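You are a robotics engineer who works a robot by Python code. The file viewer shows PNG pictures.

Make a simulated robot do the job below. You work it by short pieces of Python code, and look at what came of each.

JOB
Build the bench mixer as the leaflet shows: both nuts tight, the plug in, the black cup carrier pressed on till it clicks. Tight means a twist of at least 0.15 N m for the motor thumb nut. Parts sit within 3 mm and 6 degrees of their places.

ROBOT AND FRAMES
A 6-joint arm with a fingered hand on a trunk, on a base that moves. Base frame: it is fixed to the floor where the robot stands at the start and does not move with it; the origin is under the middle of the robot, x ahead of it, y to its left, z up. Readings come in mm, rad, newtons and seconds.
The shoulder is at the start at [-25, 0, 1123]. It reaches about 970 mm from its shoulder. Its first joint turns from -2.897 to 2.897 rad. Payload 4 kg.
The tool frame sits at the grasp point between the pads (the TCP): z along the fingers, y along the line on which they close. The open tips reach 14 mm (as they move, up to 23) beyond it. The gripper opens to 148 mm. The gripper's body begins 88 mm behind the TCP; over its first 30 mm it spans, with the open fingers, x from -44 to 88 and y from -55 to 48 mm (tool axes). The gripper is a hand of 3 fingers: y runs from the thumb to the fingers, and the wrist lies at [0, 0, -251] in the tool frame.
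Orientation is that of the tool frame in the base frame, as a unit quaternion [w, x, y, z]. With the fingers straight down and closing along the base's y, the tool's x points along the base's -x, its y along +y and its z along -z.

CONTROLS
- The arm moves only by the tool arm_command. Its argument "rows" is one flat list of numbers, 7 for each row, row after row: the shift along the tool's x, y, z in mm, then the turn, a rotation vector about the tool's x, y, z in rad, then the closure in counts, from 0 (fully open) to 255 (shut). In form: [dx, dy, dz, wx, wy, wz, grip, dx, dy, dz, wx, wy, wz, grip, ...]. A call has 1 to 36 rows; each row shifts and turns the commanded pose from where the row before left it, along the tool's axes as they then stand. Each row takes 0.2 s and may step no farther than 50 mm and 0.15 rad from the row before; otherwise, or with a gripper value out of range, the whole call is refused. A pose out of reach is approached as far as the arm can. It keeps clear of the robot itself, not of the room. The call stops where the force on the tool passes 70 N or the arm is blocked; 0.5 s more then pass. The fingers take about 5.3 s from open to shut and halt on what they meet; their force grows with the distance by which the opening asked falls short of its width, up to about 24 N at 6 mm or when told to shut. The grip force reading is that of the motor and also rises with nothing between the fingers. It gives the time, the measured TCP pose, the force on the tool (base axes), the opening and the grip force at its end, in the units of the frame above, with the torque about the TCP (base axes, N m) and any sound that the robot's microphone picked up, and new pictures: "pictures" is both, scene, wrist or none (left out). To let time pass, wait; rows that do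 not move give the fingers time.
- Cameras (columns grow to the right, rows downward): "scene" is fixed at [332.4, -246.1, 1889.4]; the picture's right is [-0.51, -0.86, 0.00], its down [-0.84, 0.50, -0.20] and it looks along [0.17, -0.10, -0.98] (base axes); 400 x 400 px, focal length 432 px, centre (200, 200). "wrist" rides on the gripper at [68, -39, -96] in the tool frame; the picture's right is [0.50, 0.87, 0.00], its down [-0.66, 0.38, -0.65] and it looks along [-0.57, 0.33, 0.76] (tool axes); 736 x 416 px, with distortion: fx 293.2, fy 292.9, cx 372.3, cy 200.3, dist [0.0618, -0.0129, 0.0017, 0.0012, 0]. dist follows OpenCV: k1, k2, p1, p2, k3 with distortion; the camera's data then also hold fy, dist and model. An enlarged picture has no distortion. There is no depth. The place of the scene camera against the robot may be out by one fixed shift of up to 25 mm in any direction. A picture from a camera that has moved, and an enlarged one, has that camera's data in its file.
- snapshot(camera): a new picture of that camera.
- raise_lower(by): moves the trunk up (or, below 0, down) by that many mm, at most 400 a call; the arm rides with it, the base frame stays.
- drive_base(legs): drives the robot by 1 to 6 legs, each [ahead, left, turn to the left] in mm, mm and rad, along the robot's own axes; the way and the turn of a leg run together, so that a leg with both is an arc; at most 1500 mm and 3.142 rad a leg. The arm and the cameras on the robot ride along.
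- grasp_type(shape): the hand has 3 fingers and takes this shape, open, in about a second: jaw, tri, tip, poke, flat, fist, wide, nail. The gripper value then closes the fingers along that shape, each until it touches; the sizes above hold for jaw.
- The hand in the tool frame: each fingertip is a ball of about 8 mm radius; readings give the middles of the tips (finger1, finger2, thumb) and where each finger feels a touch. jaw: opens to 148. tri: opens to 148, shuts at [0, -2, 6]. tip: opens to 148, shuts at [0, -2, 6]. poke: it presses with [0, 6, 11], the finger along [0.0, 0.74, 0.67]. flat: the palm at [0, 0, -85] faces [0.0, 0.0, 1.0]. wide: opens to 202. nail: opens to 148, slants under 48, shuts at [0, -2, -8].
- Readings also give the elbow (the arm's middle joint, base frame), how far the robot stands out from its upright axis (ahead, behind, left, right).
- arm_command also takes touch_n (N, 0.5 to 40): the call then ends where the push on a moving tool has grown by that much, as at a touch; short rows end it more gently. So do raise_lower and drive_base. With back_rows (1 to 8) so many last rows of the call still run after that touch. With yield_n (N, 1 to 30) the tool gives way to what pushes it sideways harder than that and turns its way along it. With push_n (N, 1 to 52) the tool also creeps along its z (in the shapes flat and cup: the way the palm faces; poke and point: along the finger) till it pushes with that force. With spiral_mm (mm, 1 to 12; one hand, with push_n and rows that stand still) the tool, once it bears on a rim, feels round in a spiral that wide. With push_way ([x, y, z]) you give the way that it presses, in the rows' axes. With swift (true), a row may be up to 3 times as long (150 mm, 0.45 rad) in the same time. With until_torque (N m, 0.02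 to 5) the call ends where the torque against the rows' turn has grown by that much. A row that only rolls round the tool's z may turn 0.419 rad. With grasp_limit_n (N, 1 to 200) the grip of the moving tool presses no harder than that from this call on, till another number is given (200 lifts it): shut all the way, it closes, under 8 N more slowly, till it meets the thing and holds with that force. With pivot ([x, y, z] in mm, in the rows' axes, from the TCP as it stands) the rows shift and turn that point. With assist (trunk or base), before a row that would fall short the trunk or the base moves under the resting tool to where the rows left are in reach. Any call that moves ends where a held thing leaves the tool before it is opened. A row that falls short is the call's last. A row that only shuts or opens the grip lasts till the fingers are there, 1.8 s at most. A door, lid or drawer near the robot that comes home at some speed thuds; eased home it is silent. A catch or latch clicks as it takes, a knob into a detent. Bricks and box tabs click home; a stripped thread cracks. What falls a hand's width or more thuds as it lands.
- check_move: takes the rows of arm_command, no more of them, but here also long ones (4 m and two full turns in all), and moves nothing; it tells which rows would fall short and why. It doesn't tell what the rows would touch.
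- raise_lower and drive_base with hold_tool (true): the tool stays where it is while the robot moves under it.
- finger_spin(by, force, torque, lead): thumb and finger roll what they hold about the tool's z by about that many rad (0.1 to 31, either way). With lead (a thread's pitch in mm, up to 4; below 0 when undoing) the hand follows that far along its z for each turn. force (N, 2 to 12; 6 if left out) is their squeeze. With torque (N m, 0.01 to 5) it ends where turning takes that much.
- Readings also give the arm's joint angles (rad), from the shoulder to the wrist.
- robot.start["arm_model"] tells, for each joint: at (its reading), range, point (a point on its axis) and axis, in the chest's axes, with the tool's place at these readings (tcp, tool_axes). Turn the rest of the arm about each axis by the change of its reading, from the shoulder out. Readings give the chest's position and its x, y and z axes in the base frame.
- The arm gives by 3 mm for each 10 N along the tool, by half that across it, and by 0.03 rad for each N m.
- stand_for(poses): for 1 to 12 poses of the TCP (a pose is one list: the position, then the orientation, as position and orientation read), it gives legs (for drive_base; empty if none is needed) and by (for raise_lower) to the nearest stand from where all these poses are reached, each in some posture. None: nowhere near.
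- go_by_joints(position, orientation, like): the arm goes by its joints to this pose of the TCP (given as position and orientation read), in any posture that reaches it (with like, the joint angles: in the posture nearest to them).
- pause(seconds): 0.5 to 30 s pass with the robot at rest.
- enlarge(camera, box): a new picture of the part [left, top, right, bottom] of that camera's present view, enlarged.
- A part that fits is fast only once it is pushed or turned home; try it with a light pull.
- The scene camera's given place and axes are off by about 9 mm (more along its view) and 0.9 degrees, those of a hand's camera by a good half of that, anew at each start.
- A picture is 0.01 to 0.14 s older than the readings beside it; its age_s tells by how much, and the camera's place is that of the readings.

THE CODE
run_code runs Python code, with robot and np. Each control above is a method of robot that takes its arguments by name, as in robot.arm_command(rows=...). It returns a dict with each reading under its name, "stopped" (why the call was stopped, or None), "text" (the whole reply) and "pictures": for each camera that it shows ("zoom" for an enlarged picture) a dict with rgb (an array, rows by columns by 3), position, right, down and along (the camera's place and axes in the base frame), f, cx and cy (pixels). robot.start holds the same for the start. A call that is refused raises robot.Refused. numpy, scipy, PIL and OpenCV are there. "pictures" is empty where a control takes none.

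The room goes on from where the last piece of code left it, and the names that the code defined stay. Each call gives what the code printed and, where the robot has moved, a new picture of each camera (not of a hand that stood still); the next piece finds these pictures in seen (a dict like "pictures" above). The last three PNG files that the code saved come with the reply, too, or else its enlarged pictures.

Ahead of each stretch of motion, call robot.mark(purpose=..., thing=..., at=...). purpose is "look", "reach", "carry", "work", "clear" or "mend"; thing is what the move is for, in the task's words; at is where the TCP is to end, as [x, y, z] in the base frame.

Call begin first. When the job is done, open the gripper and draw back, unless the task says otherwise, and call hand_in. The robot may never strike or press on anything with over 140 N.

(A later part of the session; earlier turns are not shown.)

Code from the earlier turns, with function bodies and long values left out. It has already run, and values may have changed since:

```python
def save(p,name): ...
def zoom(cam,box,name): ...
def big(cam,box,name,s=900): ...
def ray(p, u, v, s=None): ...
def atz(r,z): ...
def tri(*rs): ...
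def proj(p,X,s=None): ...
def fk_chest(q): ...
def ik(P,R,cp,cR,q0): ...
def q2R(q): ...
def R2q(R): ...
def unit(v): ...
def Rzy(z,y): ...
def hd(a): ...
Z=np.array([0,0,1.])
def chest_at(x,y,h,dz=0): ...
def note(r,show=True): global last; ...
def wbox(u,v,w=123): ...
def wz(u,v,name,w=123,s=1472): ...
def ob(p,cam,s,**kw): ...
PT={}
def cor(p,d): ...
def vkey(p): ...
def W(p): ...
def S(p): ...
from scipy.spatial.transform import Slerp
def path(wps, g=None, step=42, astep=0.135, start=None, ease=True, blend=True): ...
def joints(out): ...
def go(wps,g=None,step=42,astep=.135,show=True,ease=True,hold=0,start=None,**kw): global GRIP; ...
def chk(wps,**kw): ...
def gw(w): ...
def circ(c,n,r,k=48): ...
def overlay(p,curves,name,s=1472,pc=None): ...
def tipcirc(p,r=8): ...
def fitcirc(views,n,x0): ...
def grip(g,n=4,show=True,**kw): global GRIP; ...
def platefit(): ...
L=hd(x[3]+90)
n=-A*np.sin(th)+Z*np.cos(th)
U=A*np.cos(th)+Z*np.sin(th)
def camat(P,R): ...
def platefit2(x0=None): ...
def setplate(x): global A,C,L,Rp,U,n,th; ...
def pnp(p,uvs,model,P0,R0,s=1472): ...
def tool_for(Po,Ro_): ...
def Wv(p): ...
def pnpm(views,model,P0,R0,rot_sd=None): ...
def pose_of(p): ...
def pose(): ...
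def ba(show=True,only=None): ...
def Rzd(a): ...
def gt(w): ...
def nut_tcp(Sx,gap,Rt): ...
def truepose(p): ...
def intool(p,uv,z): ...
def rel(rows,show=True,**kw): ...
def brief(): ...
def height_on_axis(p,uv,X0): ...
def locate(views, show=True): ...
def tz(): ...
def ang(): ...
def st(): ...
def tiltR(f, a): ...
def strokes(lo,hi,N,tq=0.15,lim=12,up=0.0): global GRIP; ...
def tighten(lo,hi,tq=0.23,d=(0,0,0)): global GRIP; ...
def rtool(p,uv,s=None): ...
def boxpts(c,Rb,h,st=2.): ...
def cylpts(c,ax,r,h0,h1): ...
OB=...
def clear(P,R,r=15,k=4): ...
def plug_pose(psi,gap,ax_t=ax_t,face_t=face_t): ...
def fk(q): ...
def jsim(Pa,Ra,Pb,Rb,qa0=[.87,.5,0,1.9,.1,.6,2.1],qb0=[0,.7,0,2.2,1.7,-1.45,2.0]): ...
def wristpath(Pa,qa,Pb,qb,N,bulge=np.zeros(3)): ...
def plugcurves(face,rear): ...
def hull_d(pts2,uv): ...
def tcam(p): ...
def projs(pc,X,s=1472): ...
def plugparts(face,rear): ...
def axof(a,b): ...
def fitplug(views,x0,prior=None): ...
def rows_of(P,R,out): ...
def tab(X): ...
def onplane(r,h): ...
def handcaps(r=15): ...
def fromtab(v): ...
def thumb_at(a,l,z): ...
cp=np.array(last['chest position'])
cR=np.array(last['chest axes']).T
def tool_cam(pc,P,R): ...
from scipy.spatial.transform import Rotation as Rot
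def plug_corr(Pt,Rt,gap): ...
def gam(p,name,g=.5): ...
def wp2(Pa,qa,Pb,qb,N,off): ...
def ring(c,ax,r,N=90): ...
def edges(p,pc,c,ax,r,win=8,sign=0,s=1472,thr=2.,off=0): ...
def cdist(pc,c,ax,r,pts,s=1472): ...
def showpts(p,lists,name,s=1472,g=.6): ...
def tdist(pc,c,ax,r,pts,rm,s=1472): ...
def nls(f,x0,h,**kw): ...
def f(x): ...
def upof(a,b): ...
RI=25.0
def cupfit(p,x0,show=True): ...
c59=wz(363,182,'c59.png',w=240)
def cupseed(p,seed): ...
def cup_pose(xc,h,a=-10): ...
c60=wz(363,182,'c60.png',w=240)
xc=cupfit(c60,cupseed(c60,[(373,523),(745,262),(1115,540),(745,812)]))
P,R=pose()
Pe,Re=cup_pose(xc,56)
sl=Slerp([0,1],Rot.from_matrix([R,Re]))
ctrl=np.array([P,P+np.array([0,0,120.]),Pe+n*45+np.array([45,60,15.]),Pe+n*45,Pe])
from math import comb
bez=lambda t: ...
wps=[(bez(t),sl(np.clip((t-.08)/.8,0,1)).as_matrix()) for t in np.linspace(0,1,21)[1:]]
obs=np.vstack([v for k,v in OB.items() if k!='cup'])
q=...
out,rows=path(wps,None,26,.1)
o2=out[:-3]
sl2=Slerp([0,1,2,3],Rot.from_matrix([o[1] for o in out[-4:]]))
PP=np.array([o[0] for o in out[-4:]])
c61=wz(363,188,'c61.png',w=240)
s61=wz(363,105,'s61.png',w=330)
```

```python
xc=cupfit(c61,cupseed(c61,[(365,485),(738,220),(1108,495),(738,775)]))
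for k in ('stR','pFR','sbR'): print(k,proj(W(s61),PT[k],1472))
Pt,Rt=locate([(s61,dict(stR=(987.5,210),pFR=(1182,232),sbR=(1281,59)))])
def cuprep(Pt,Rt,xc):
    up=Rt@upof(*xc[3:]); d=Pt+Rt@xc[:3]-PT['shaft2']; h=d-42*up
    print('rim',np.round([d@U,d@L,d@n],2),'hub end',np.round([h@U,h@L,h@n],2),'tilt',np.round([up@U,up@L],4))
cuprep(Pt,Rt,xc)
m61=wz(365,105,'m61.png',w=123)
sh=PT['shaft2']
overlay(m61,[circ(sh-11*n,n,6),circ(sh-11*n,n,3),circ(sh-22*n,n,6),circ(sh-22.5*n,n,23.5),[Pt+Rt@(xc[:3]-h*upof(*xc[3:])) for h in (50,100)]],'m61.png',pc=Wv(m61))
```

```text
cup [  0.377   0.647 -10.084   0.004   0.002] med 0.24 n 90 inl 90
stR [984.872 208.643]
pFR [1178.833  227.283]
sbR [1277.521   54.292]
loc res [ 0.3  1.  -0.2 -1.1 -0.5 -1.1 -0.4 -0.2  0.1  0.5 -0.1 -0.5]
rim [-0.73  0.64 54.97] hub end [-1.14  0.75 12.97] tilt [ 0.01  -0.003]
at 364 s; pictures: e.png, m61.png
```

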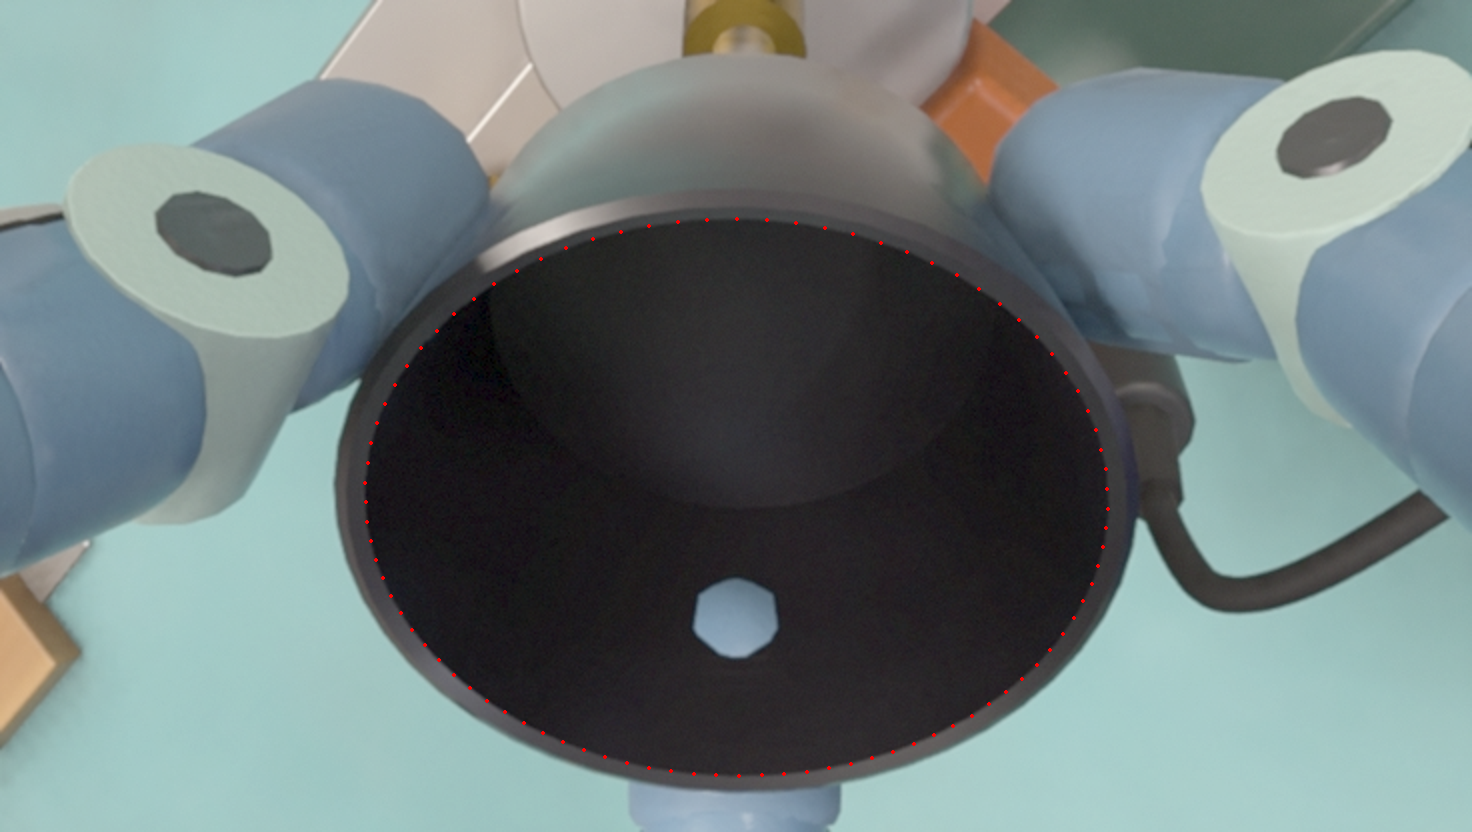

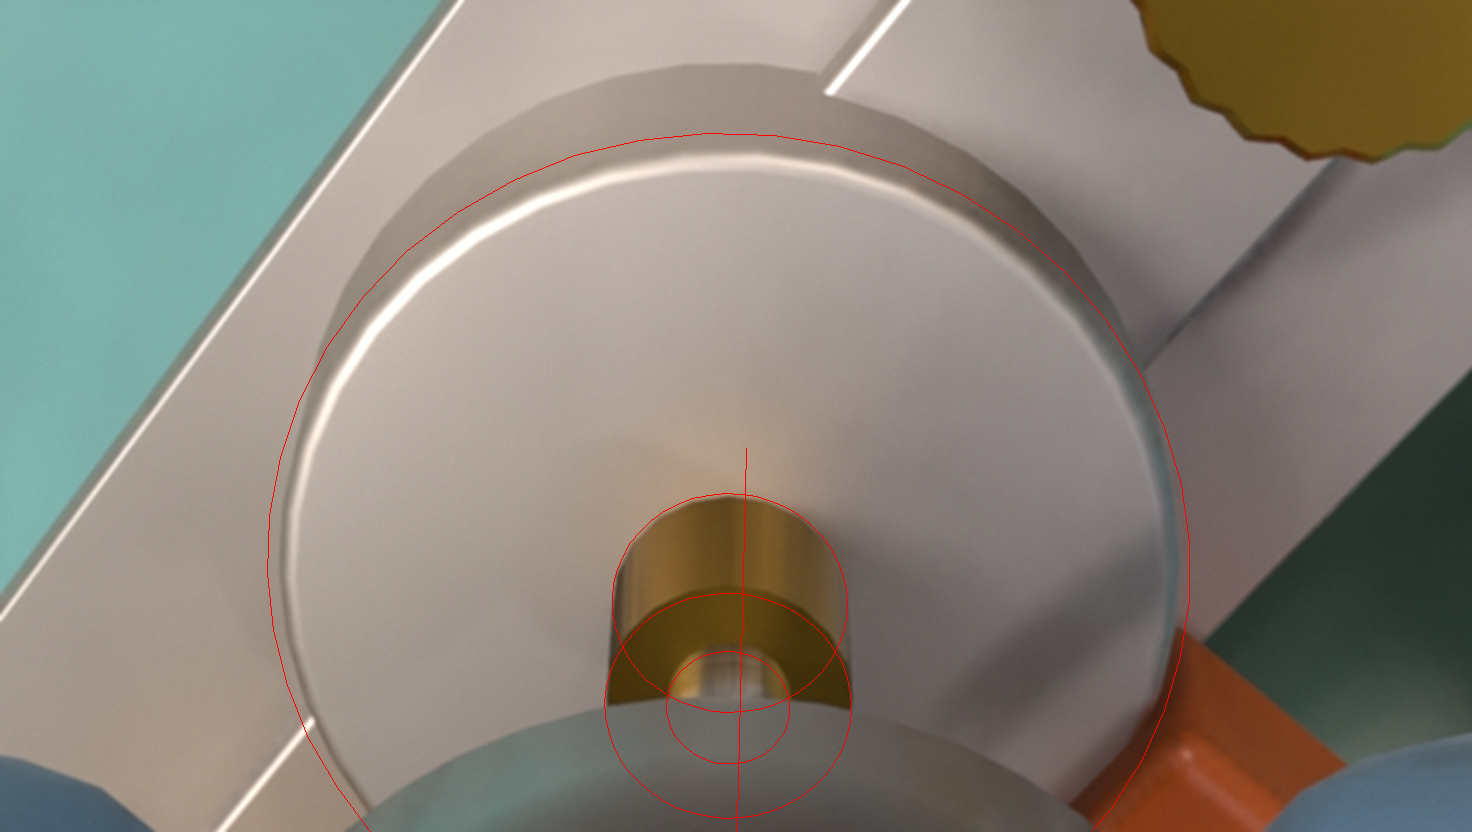

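```python
def cup_corr(Pt,Rt,xc,h):
    up=Rt@upof(*xc[3:]); w=np.cross(up,n); R2=Rot.from_rotvec(w).as_matrix()@Rt
    P2=PT['shaft2']+h*n-R2@xc[:3]
    return Rt.T@(P2-Pt),Rt.T@w,P2,R2
dt,wt,P2,R2=cup_corr(Pt,Rt,xc,47); dn=-R2.T@n
print(dt,wt)
robot.mark(purpose='carry',thing='black cup carrier',at=[float(v) for v in P2-12*n])
r=rel([tuple(np.r_[dt,wt]*k) for k in (.35,.35,.3)]+[tuple(dn*1.4)]*10+[(0,0,0)]*2,touch_n=3)
c62=wz(363,188,'c62.png',w=240)
s62=wz(400,95,'s62.png',w=330)
xc=cupfit(c62,xc)
```

```text
[ 0.804 -0.79   7.954] [0.009 0.004 0.   ]
time_s: 366.4
position: [504.1, -432.7, 986.4]
orientation: [0.15, -0.604, 0.734, -0.273]
wrist_force: [-0.7, 0.4, -0.1]
torque: [0.01, 0.0, 0.0]
gripper_width: 42.3
grasp_force: 7.7
shape: tip
fingertips: [[24.9, 14.7, 6.7], [-26.0, 15.4, 6.6], [0.1, -28.3, 5.6]]
touch: [[20.3, 11.2, 4.8], [-20.8, 12.8, 5.2], [-0.9, -23.0, 5.6]]
joint angles: [0.785, 0.173, 0.0, 2.374, 1.6, 0.497, 0.763]
elbow: [304.1, -185.7, 1473.0]
joints allow a turn about the tool's z of: [2.269, -3.665]
trunk travel left (down, up): [-273.0, 44.0]
robot x, y, heading: [238.2, -87.1, -0.346]
stands out: [401.0, 279.0, 361.0, 322.0]
chest position: [187.3, -68.6, 1125.6]
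chest axes: [[0.9329, -0.3343, -0.1343], [0.3373, 0.9414, 0.0], [0.1264, -0.0453, 0.9909]]
stopped in row 10: the force on the tool changed by as much as was asked; the commanded pose now lies on the row's line, as far along as the tool got
cup [  0.343   0.78  -10.124   0.001   0.005] med 0.22 n 90 inl 90
at 366 s; pictures: scene, wrist, c62.png, s62.png, e.png
```

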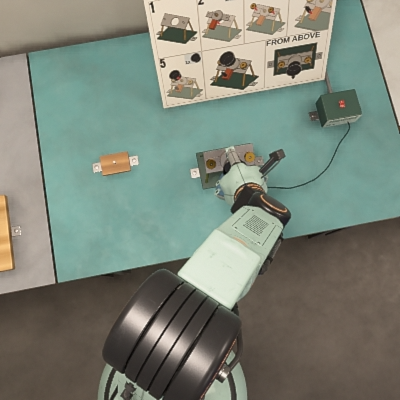

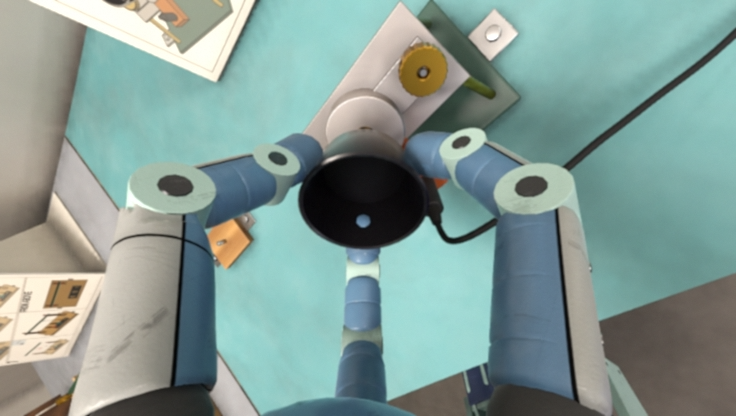

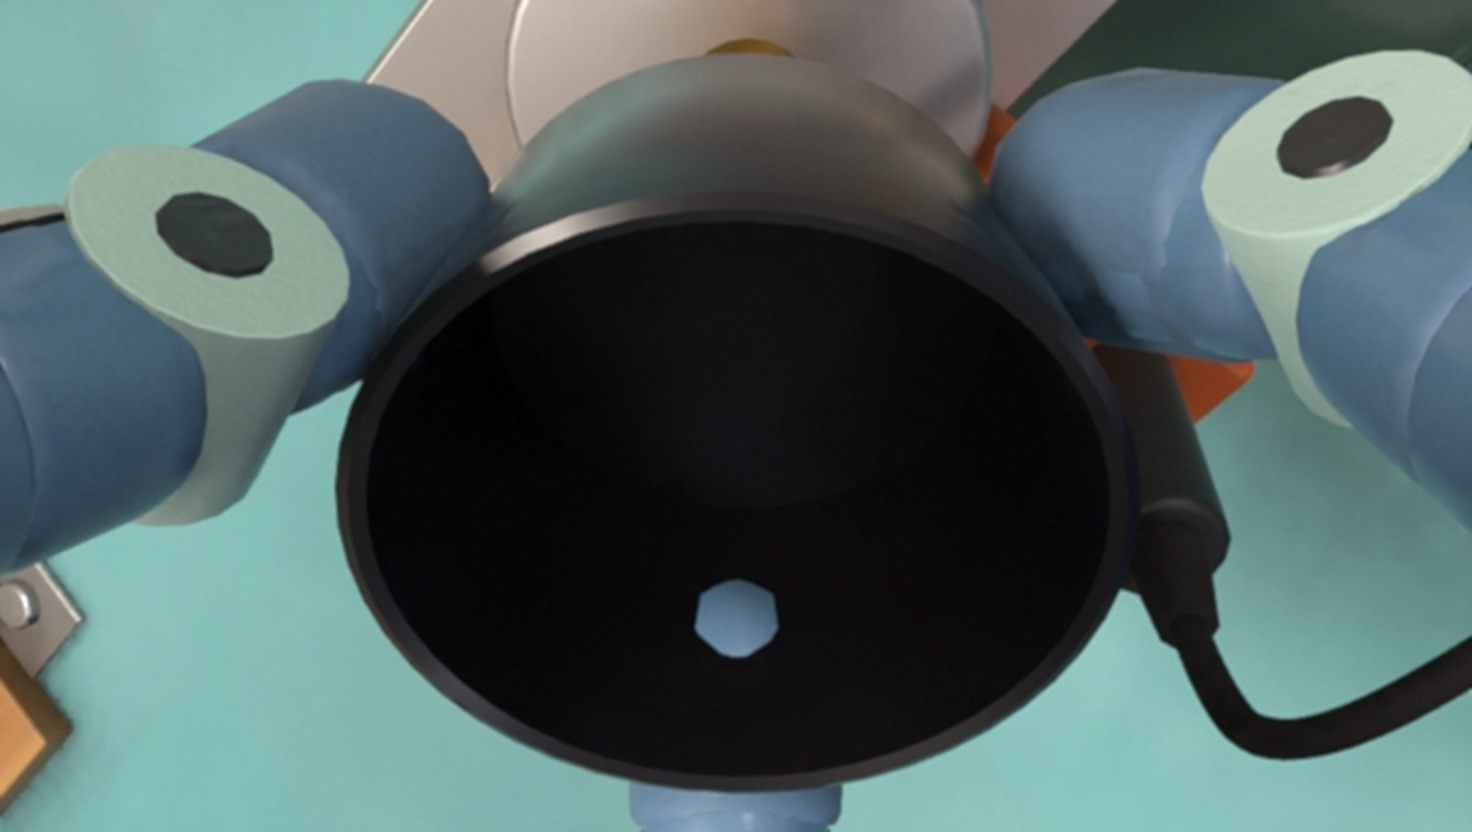

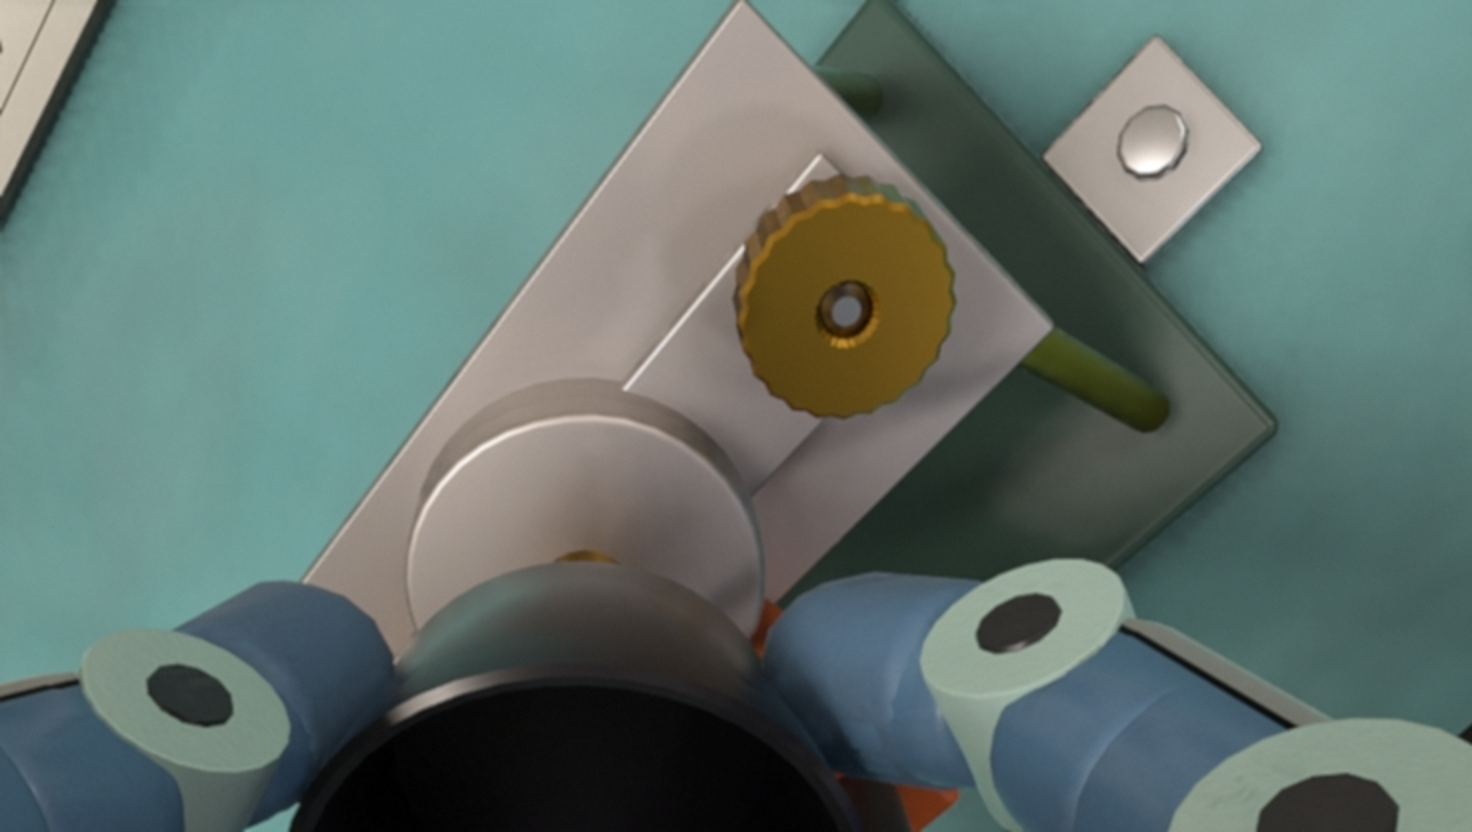

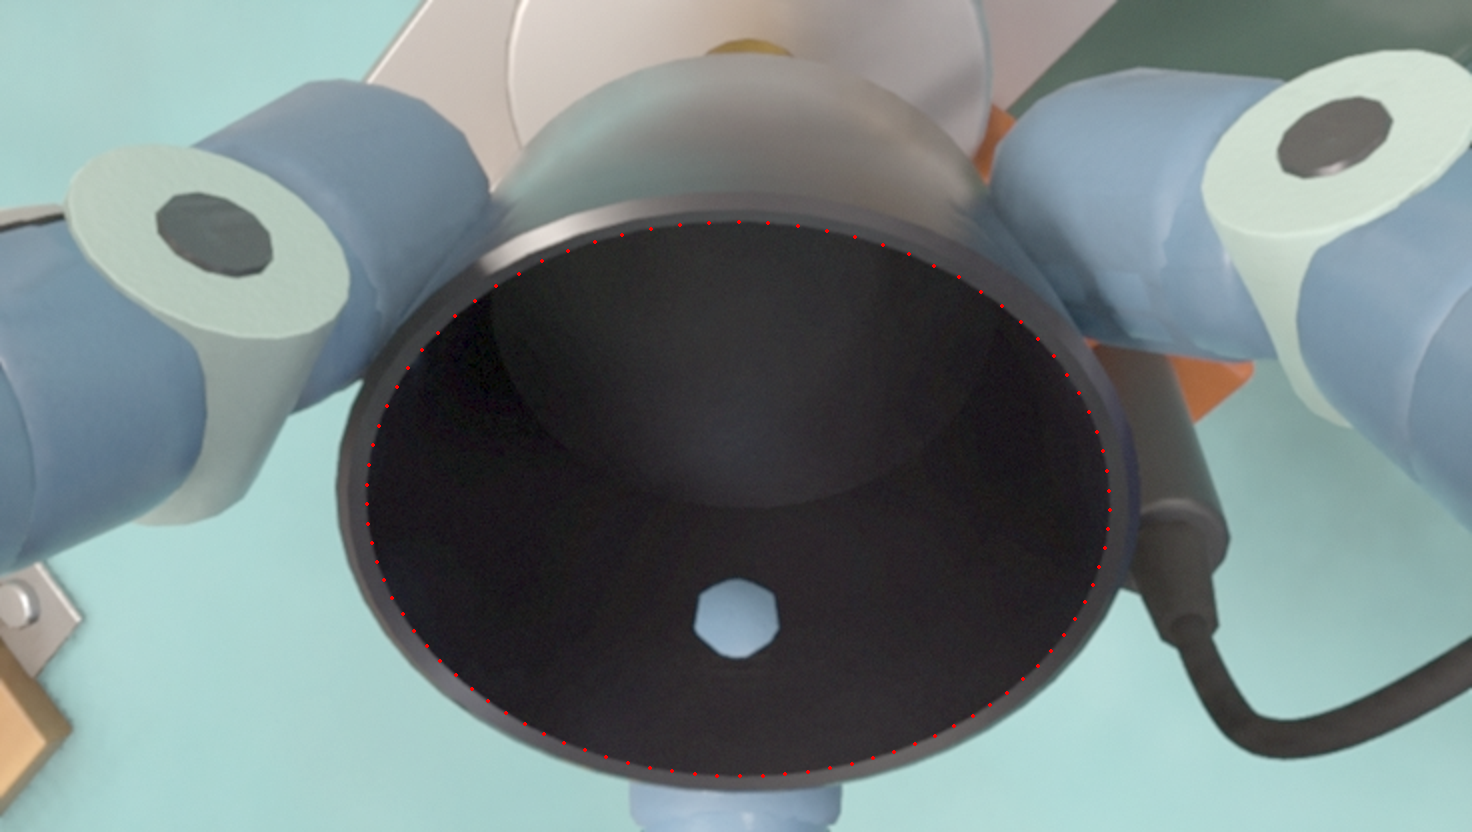

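```python
Pt,Rt=locate([(s62,dict(stR=(846.5,310.5),pFR=(1054,327),sbR=(1153,142),pBR=(743,-3)))])
cuprep(Pt,Rt,xc)
m62=wz(365,115,'m62.png',w=123)
overlay(m62,[circ(sh-21.7*n,n,6),circ(sh-22.5*n,n,22.7),[Pt+Rt@(xc[:3]-h*upof(*xc[3:])) for h in (50,100)]],'m62.png',pc=Wv(m62))
```

```text
loc res [ 0.5  0.1 -0.6 -0.2 -0.6 -0.5  0.1  0.1 -0.2 -0.4  0.5  0.1 -0.2 -0.3]
rim [-0.4   0.2  39.97] hub end [ 0.03 -0.16 -2.03] tilt [-0.01   0.009]
at 366 s; pictures: m62.png
```

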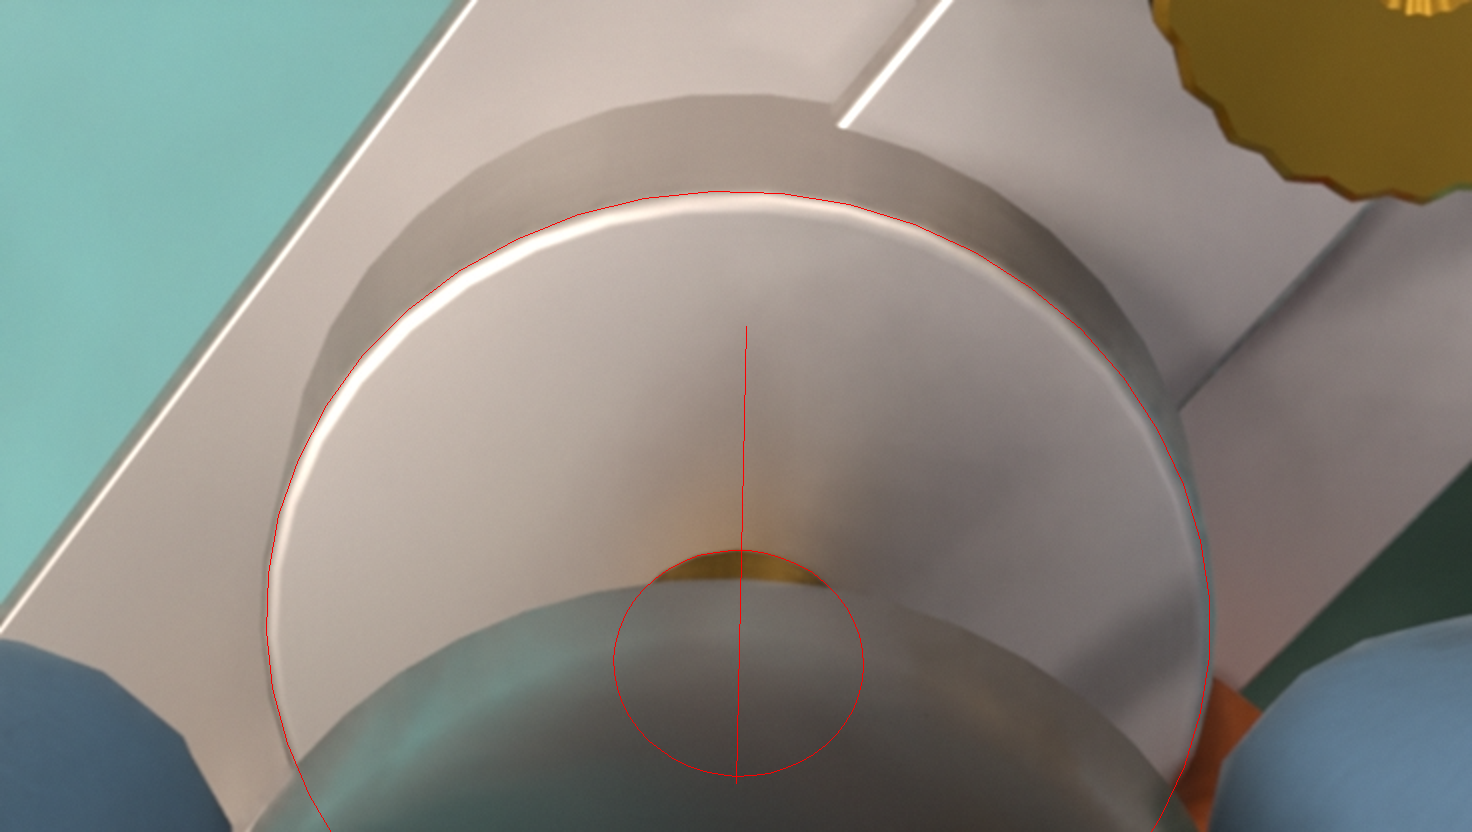

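```python
dt,wt,P2,R2=cup_corr(Pt,Rt,xc,39.3); dn=-R2.T@n
robot.mark(purpose='work',thing='black cup carrier',at=[float(v) for v in P2-9*n])
r=rel([tuple(np.r_[dt,wt]*k) for k in (.35,.35)]+[tuple(dn*1.0)]*12+[(0,0,0)]*2,touch_n=14,grasp_limit_n=16)
c63=wz(363,192,'c63.png',w=250)
s63=wz(400,95,'s63.png',w=330)
```

```text
time_s: 369.8
position: [507.4, -434.4, 977.8]
orientation: [0.15, -0.607, 0.733, -0.269]
wrist_force: [-3.5, 0.7, 6.3]
mean force: [-3.42, 1.13, 6.76]
torque: [0.01, -0.01, -0.04]
gripper_width: 43.2
grasp_force: 16.2
shape: tip
fingertips: [[25.3, 14.2, 4.9], [-24.4, 14.2, 5.5], [0.2, -27.8, 5.0]]
touch: [[22.9, 10.9, 4.2], [-19.1, 13.1, 3.7], [-1.1, -22.9, 4.2]]
joint angles: [0.771, 0.202, 0.0, 2.356, 1.616, 0.49, 0.747]
elbow: [310.4, -193.8, 1468.2]
joints allow a turn about the tool's z of: [2.269, -3.665]
trunk travel left (down, up): [-273.0, 44.0]
robot x, y, heading: [238.1, -87.1, -0.346]
stands out: [406.0, 280.0, 361.0, 322.0]
chest position: [187.7, -68.6, 1127.8]
chest axes: [[0.9329, -0.3344, -0.1336], [0.3374, 0.9414, -0.0002], [0.1259, -0.0449, 0.991]]
heard: snap
at 370 s; pictures: scene, wrist, c63.png, s63.png
```

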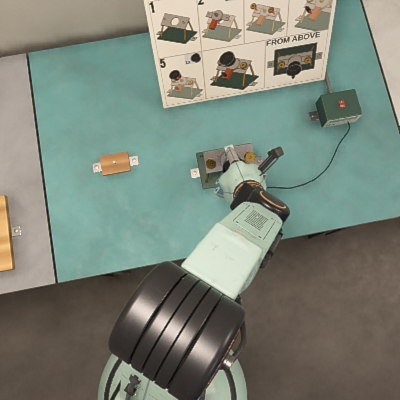

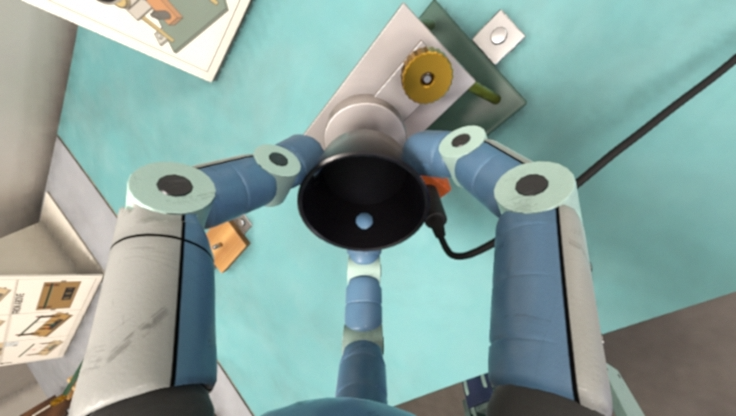

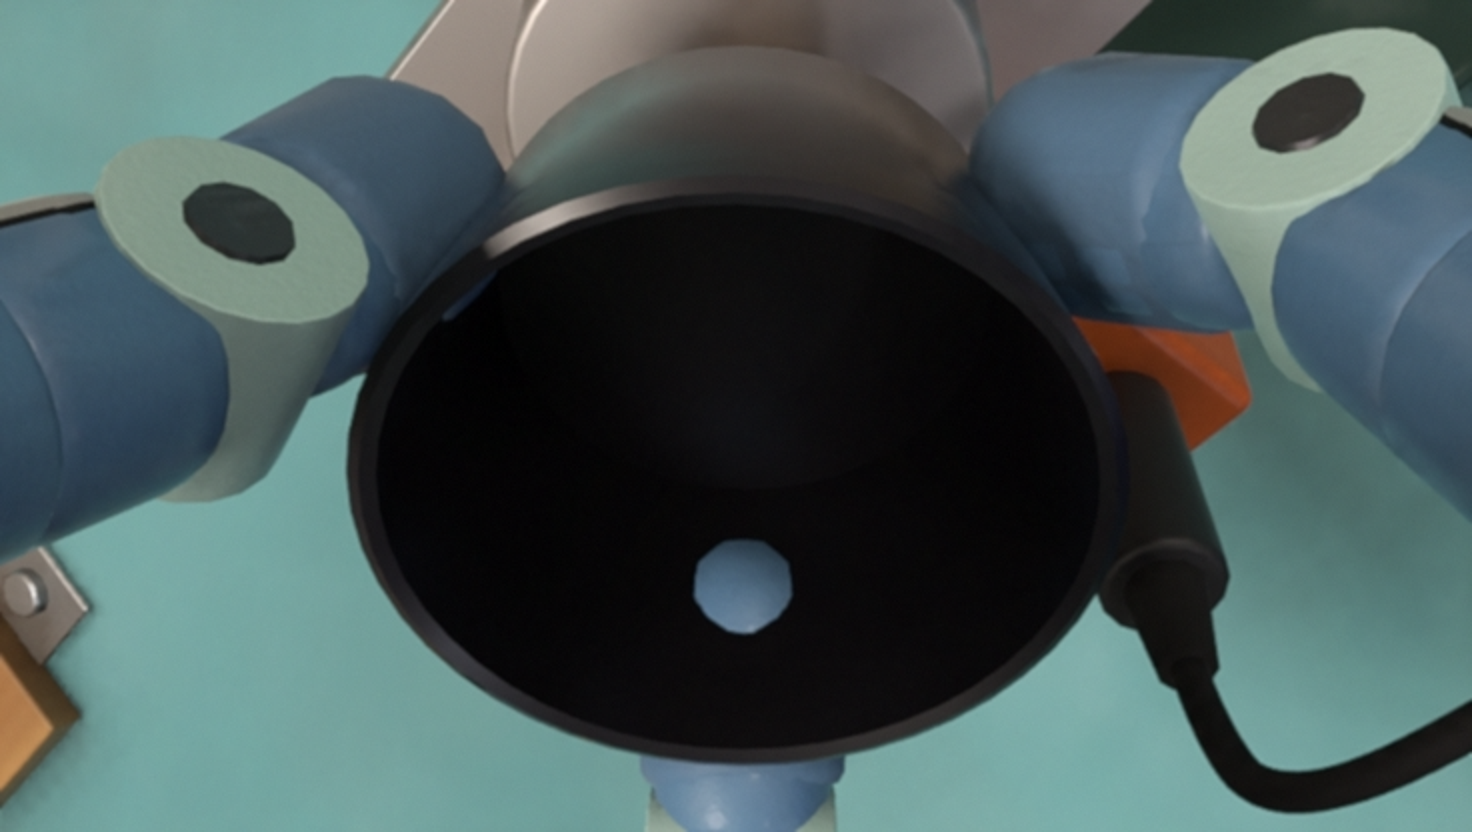

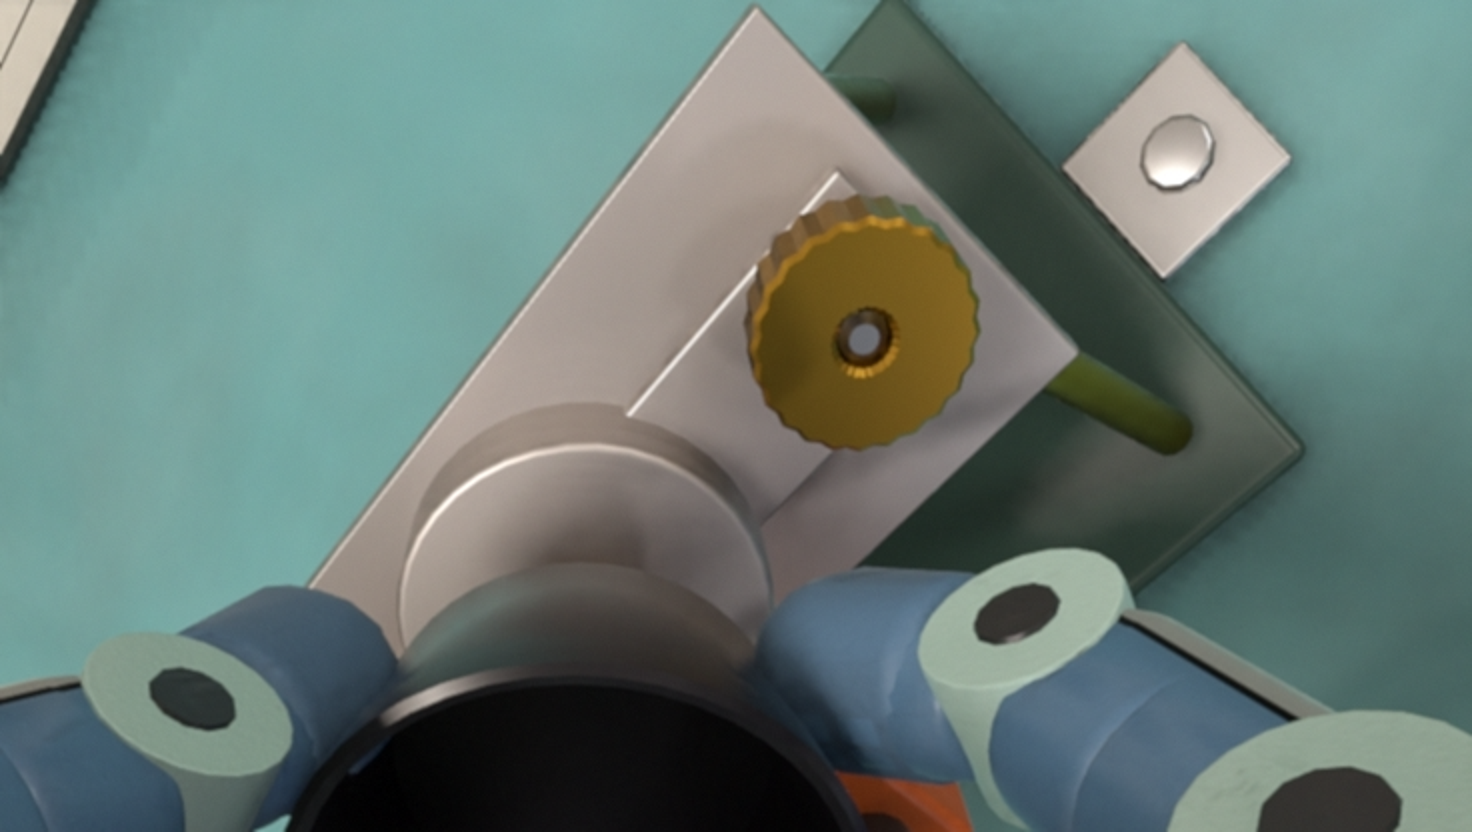

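```python
xc=cupfit(c63,cupseed(c63,[(377,465),(738,206),(1099,475),(738,748)]))
Pt,Rt=locate([(s63,dict(stR=(863.5,338.5),pFR=(1079,353),sbR=(1178,153),pBR=(757,4)))])
cuprep(Pt,Rt,xc)
```

```text
cup [  1.116   0.361 -11.66    0.008  -0.006] med 0.24 n 87 inl 87
loc res [ 0.5  0.1 -0.5 -0.4 -0.4 -0.8 -0.2  0.5 -0.5 -0.6  0.6  0.3 -0.2 -0.5]
rim [ 0.22 -0.39 31.8 ] hub end [ -0.1   -0.22 -10.19] tilt [ 0.008 -0.004]
at 370 s; pictures: e.png
```

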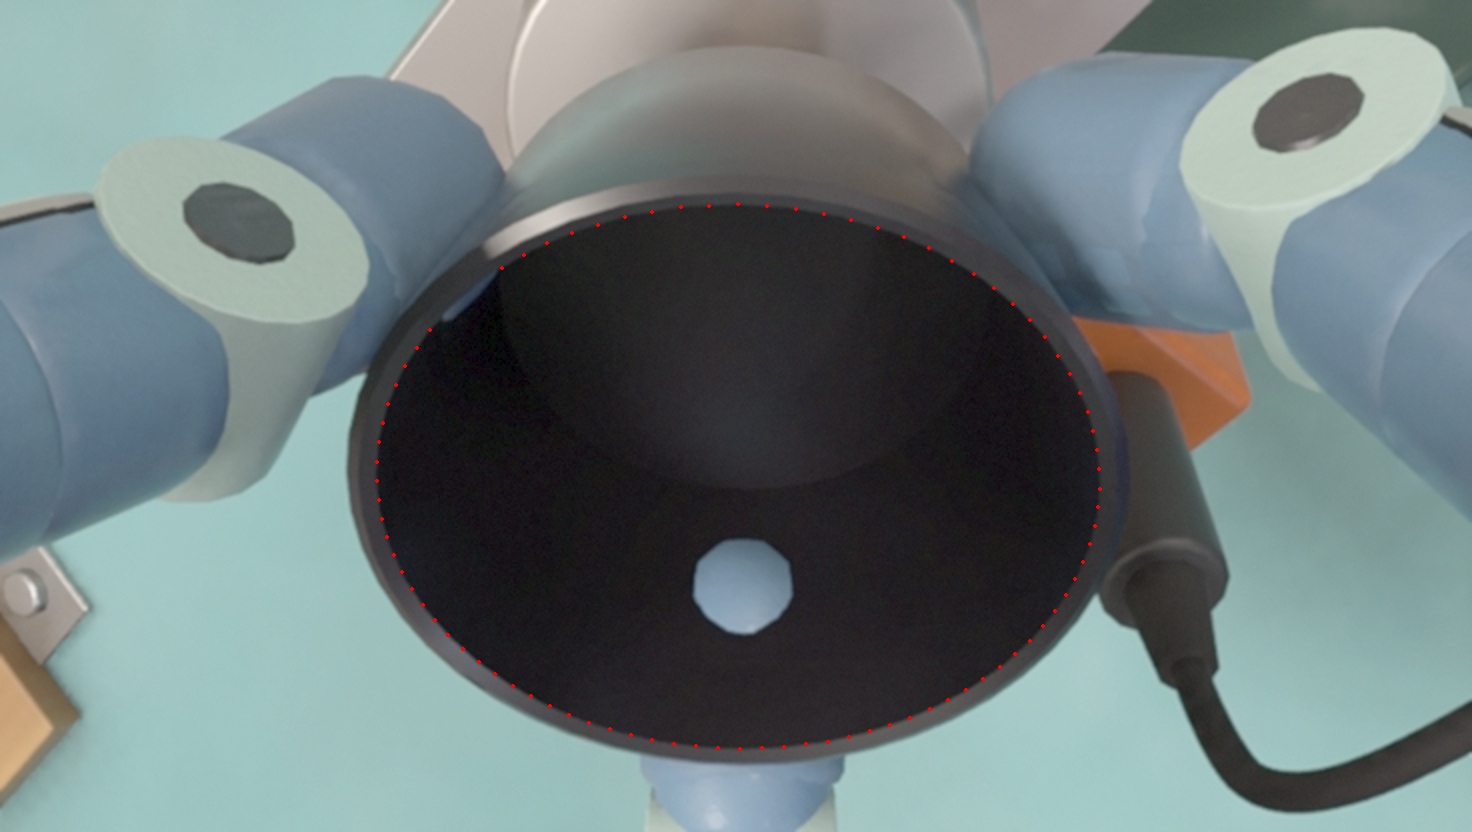

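```python
robot.mark(purpose='work',thing='black cup carrier',at=[float(v) for v in Pt+2*n])
r=rel([tuple(-dn*1.1)]*5+[(0,0,0)]*3,touch_n=12)
print(np.array(r.get('mean force',r['wrist_force']))@n)
c64=wz(363,192,'c64.png',w=250)
s64=wz(400,95,'s64.png',w=330)
```

```text
time_s: 371.6
position: [508.8, -434.9, 980.1]
orientation: [0.15, -0.606, 0.734, -0.267]
wrist_force: [3.5, -2.3, -5.0]
mean force: [2.95, -2.99, -4.55]
torque: [-0.02, -0.03, -0.04]
gripper_width: 42.6
grasp_force: 15.9
shape: tip
fingertips: [[25.2, 14.7, 5.4], [-26.3, 14.1, 6.1], [-0.1, -26.9, 5.1]]
touch: [[21.6, 12.4, 3.7], [-20.6, 11.7, 4.4], [-1.5, -22.4, 4.3]]
joint angles: [0.775, 0.195, 0.0, 2.36, 1.602, 0.49, 0.761]
elbow: [308.3, -194.0, 1470.4]
joints allow a turn about the tool's z of: [2.269, -3.665]
trunk travel left (down, up): [-273.0, 44.0]
robot x, y, heading: [238.2, -87.1, -0.346]
stands out: [406.0, 279.0, 360.0, 322.0]
chest position: [188.1, -68.6, 1126.9]
chest axes: [[0.9328, -0.3342, -0.135], [0.3374, 0.9414, 0.0003], [0.127, -0.0458, 0.9908]]
-5.924918091615936
at 372 s; pictures: scene, wrist, c64.png, s64.png
```

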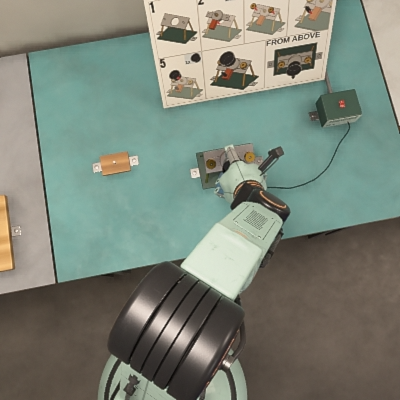

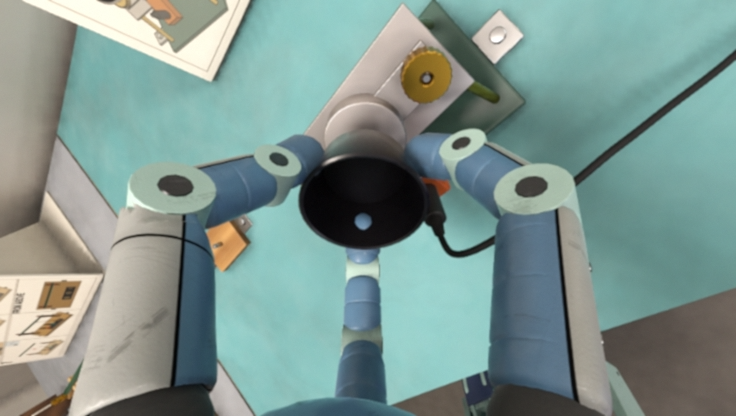

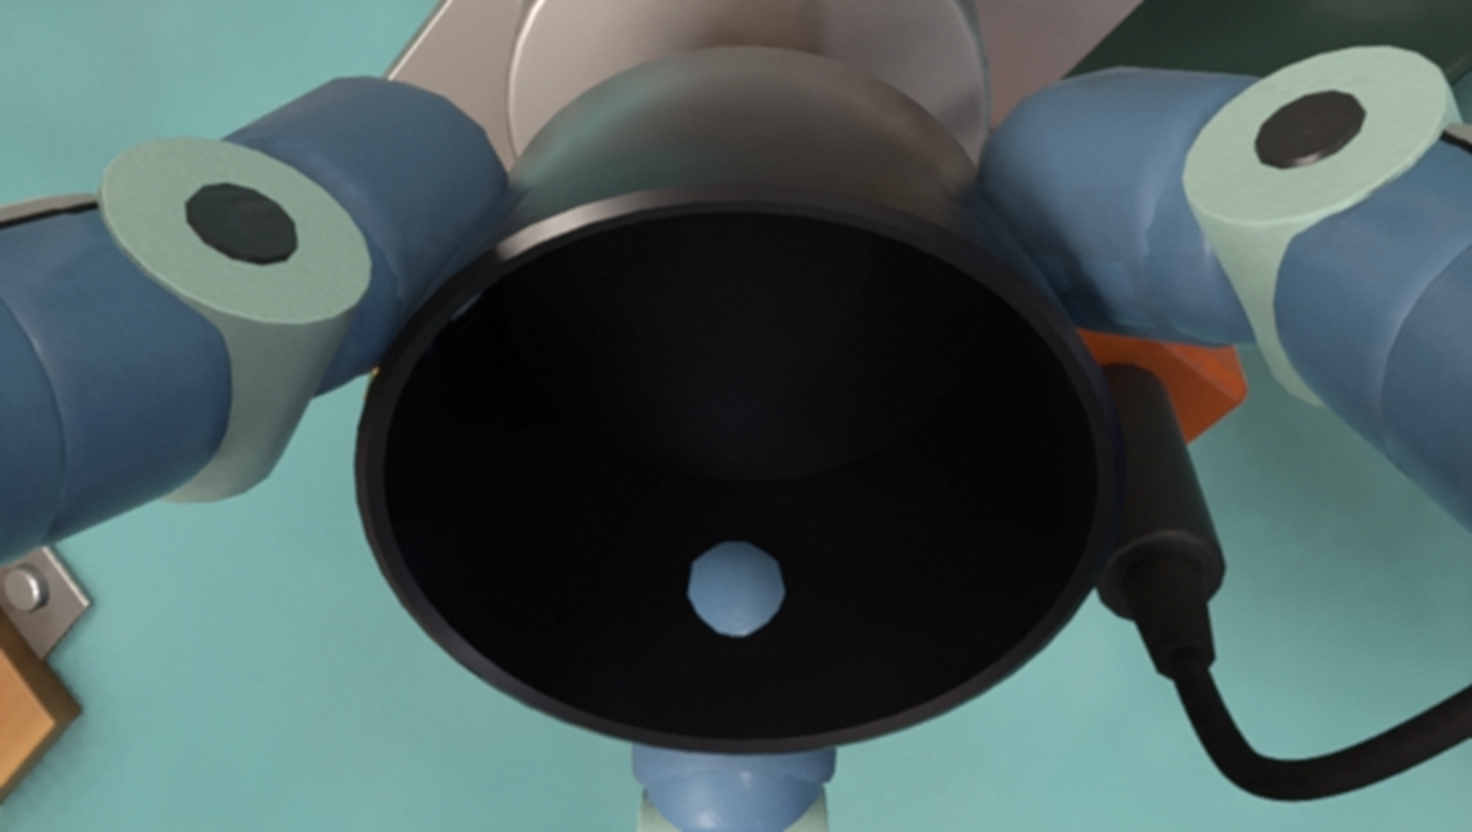

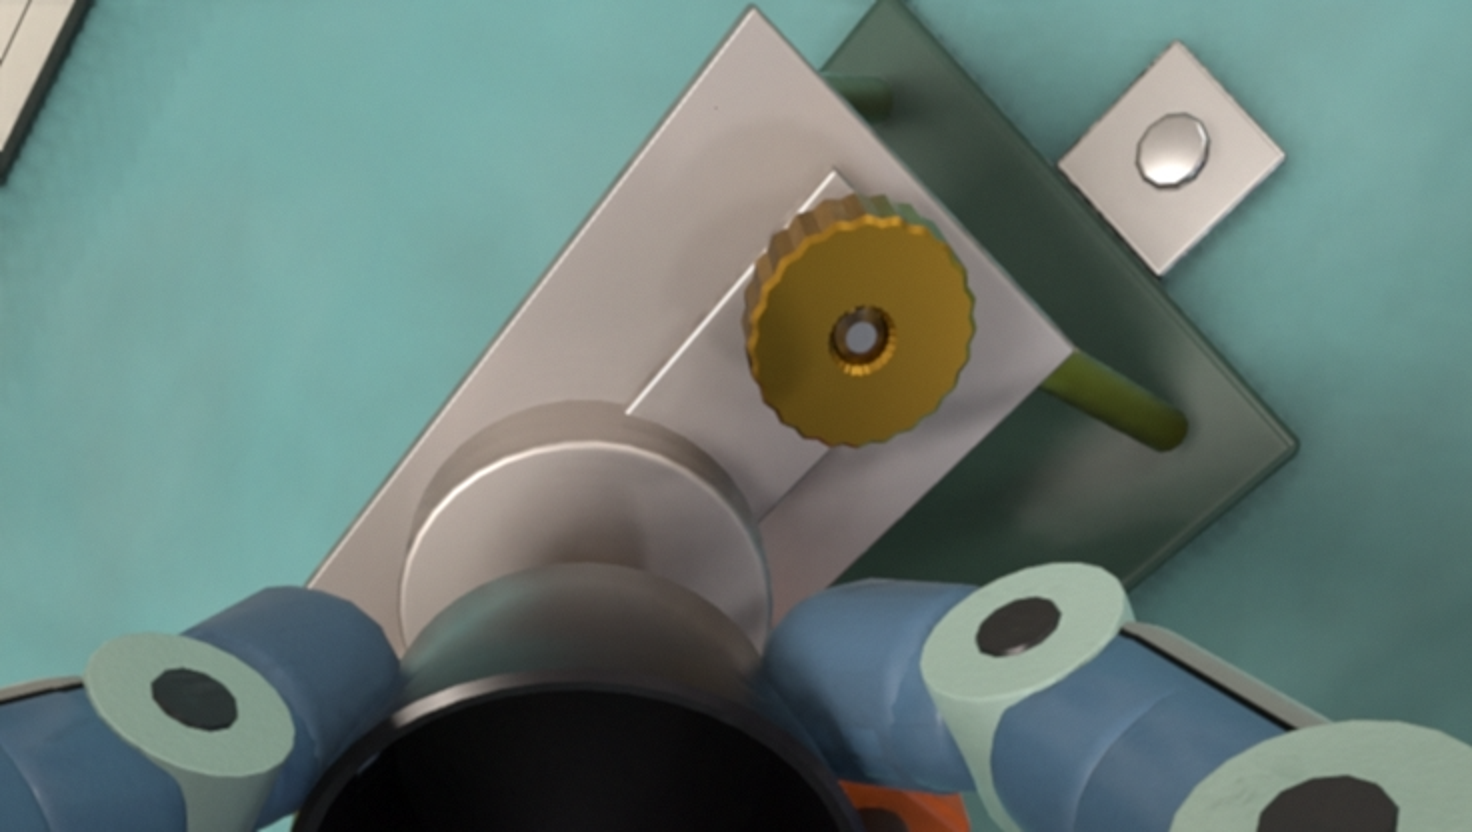

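```python
xc=cupfit(c64,cupseed(c64,[(384,465),(738,212),(1098,475),(738,739)]))
Pt,Rt=locate([(s64,dict(stR=(860.5,336.5),pFR=(1075,350),sbR=(1173,151),pBR=(753,4)))])
cuprep(Pt,Rt,xc)
g=gt(68)
zt=Rt.T@Z
rows=[list(dn*1.8)+[0,0,0,255],[0,0,0,0,0,0,g]]+[list(-dn*d+zt*u)+[0,0,0,g] for d,u in ((5,0),(11,0),(16,0),(20,6),(20,16),(16,22),(10,22),(4,10))]
rows=[float(v) for r_ in rows for v in r_]
print(robot.check_move(rows=rows)['text'])
robot.mark(purpose='clear',thing='black cup carrier',at=[float(v) for v in Pt+100*n+76*Z])
r=note(robot.arm_command(rows=rows),True); GRIP=g
f65=wz(380,130,'f65.png',w=330)
zf=big('scene',[185,125,275,215],'zf.png',1000)
```

```text
cup [  0.294   1.021 -10.337  -0.006   0.01 ] med 0.24 n 90 inl 88
loc res [ 0.6  0.  -0.9 -0.1 -0.7 -0.8  0.7  0.2  1.  -1.4  0.4  0.5 -0.1 -0.2]
rim [-0.41  0.1  31.54] hub end [ -0.2   -0.2  -10.46] tilt [-0.005  0.007]
every row is in reach
fingertips at the last pose, as now bent (base frame): [[437.0, -437.0, 1128.0], [449.0, -388.0, 1123.0], [476.0, -418.0, 1150.0]]
time_s: 374.9
position: [448.5, -415.2, 1138.2]
orientation: [0.15, -0.606, 0.734, -0.267]
wrist_force: [0.1, -0.4, -0.1]
torque: [0.02, 0.01, 0.03]
gripper_width: 70.3
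grasp_force: 0.0
shape: tip
fingertips: [[36.7, 21.7, 5.9], [-37.2, 22.0, 5.5], [0.3, -43.6, 5.8]]
joint angles: [0.984, -0.211, 0.0, 2.279, 0.899, 0.806, 1.443]
elbow: [252.1, -56.7, 1495.3]
joints allow a turn about the tool's z of: [1.571, -4.363]
trunk travel left (down, up): [-273.0, 44.0]
robot x, y, heading: [238.1, -87.1, -0.346]
stands out: [357.0, 279.0, 361.0, 323.0]
chest position: [187.6, -68.1, 1126.8]
chest axes: [[0.9328, -0.3343, -0.1344], [0.3374, 0.9414, 0.0], [0.1265, -0.0454, 0.9909]]
at 375 s; pictures: scene, wrist, e.png, f65.png, zf.png
```

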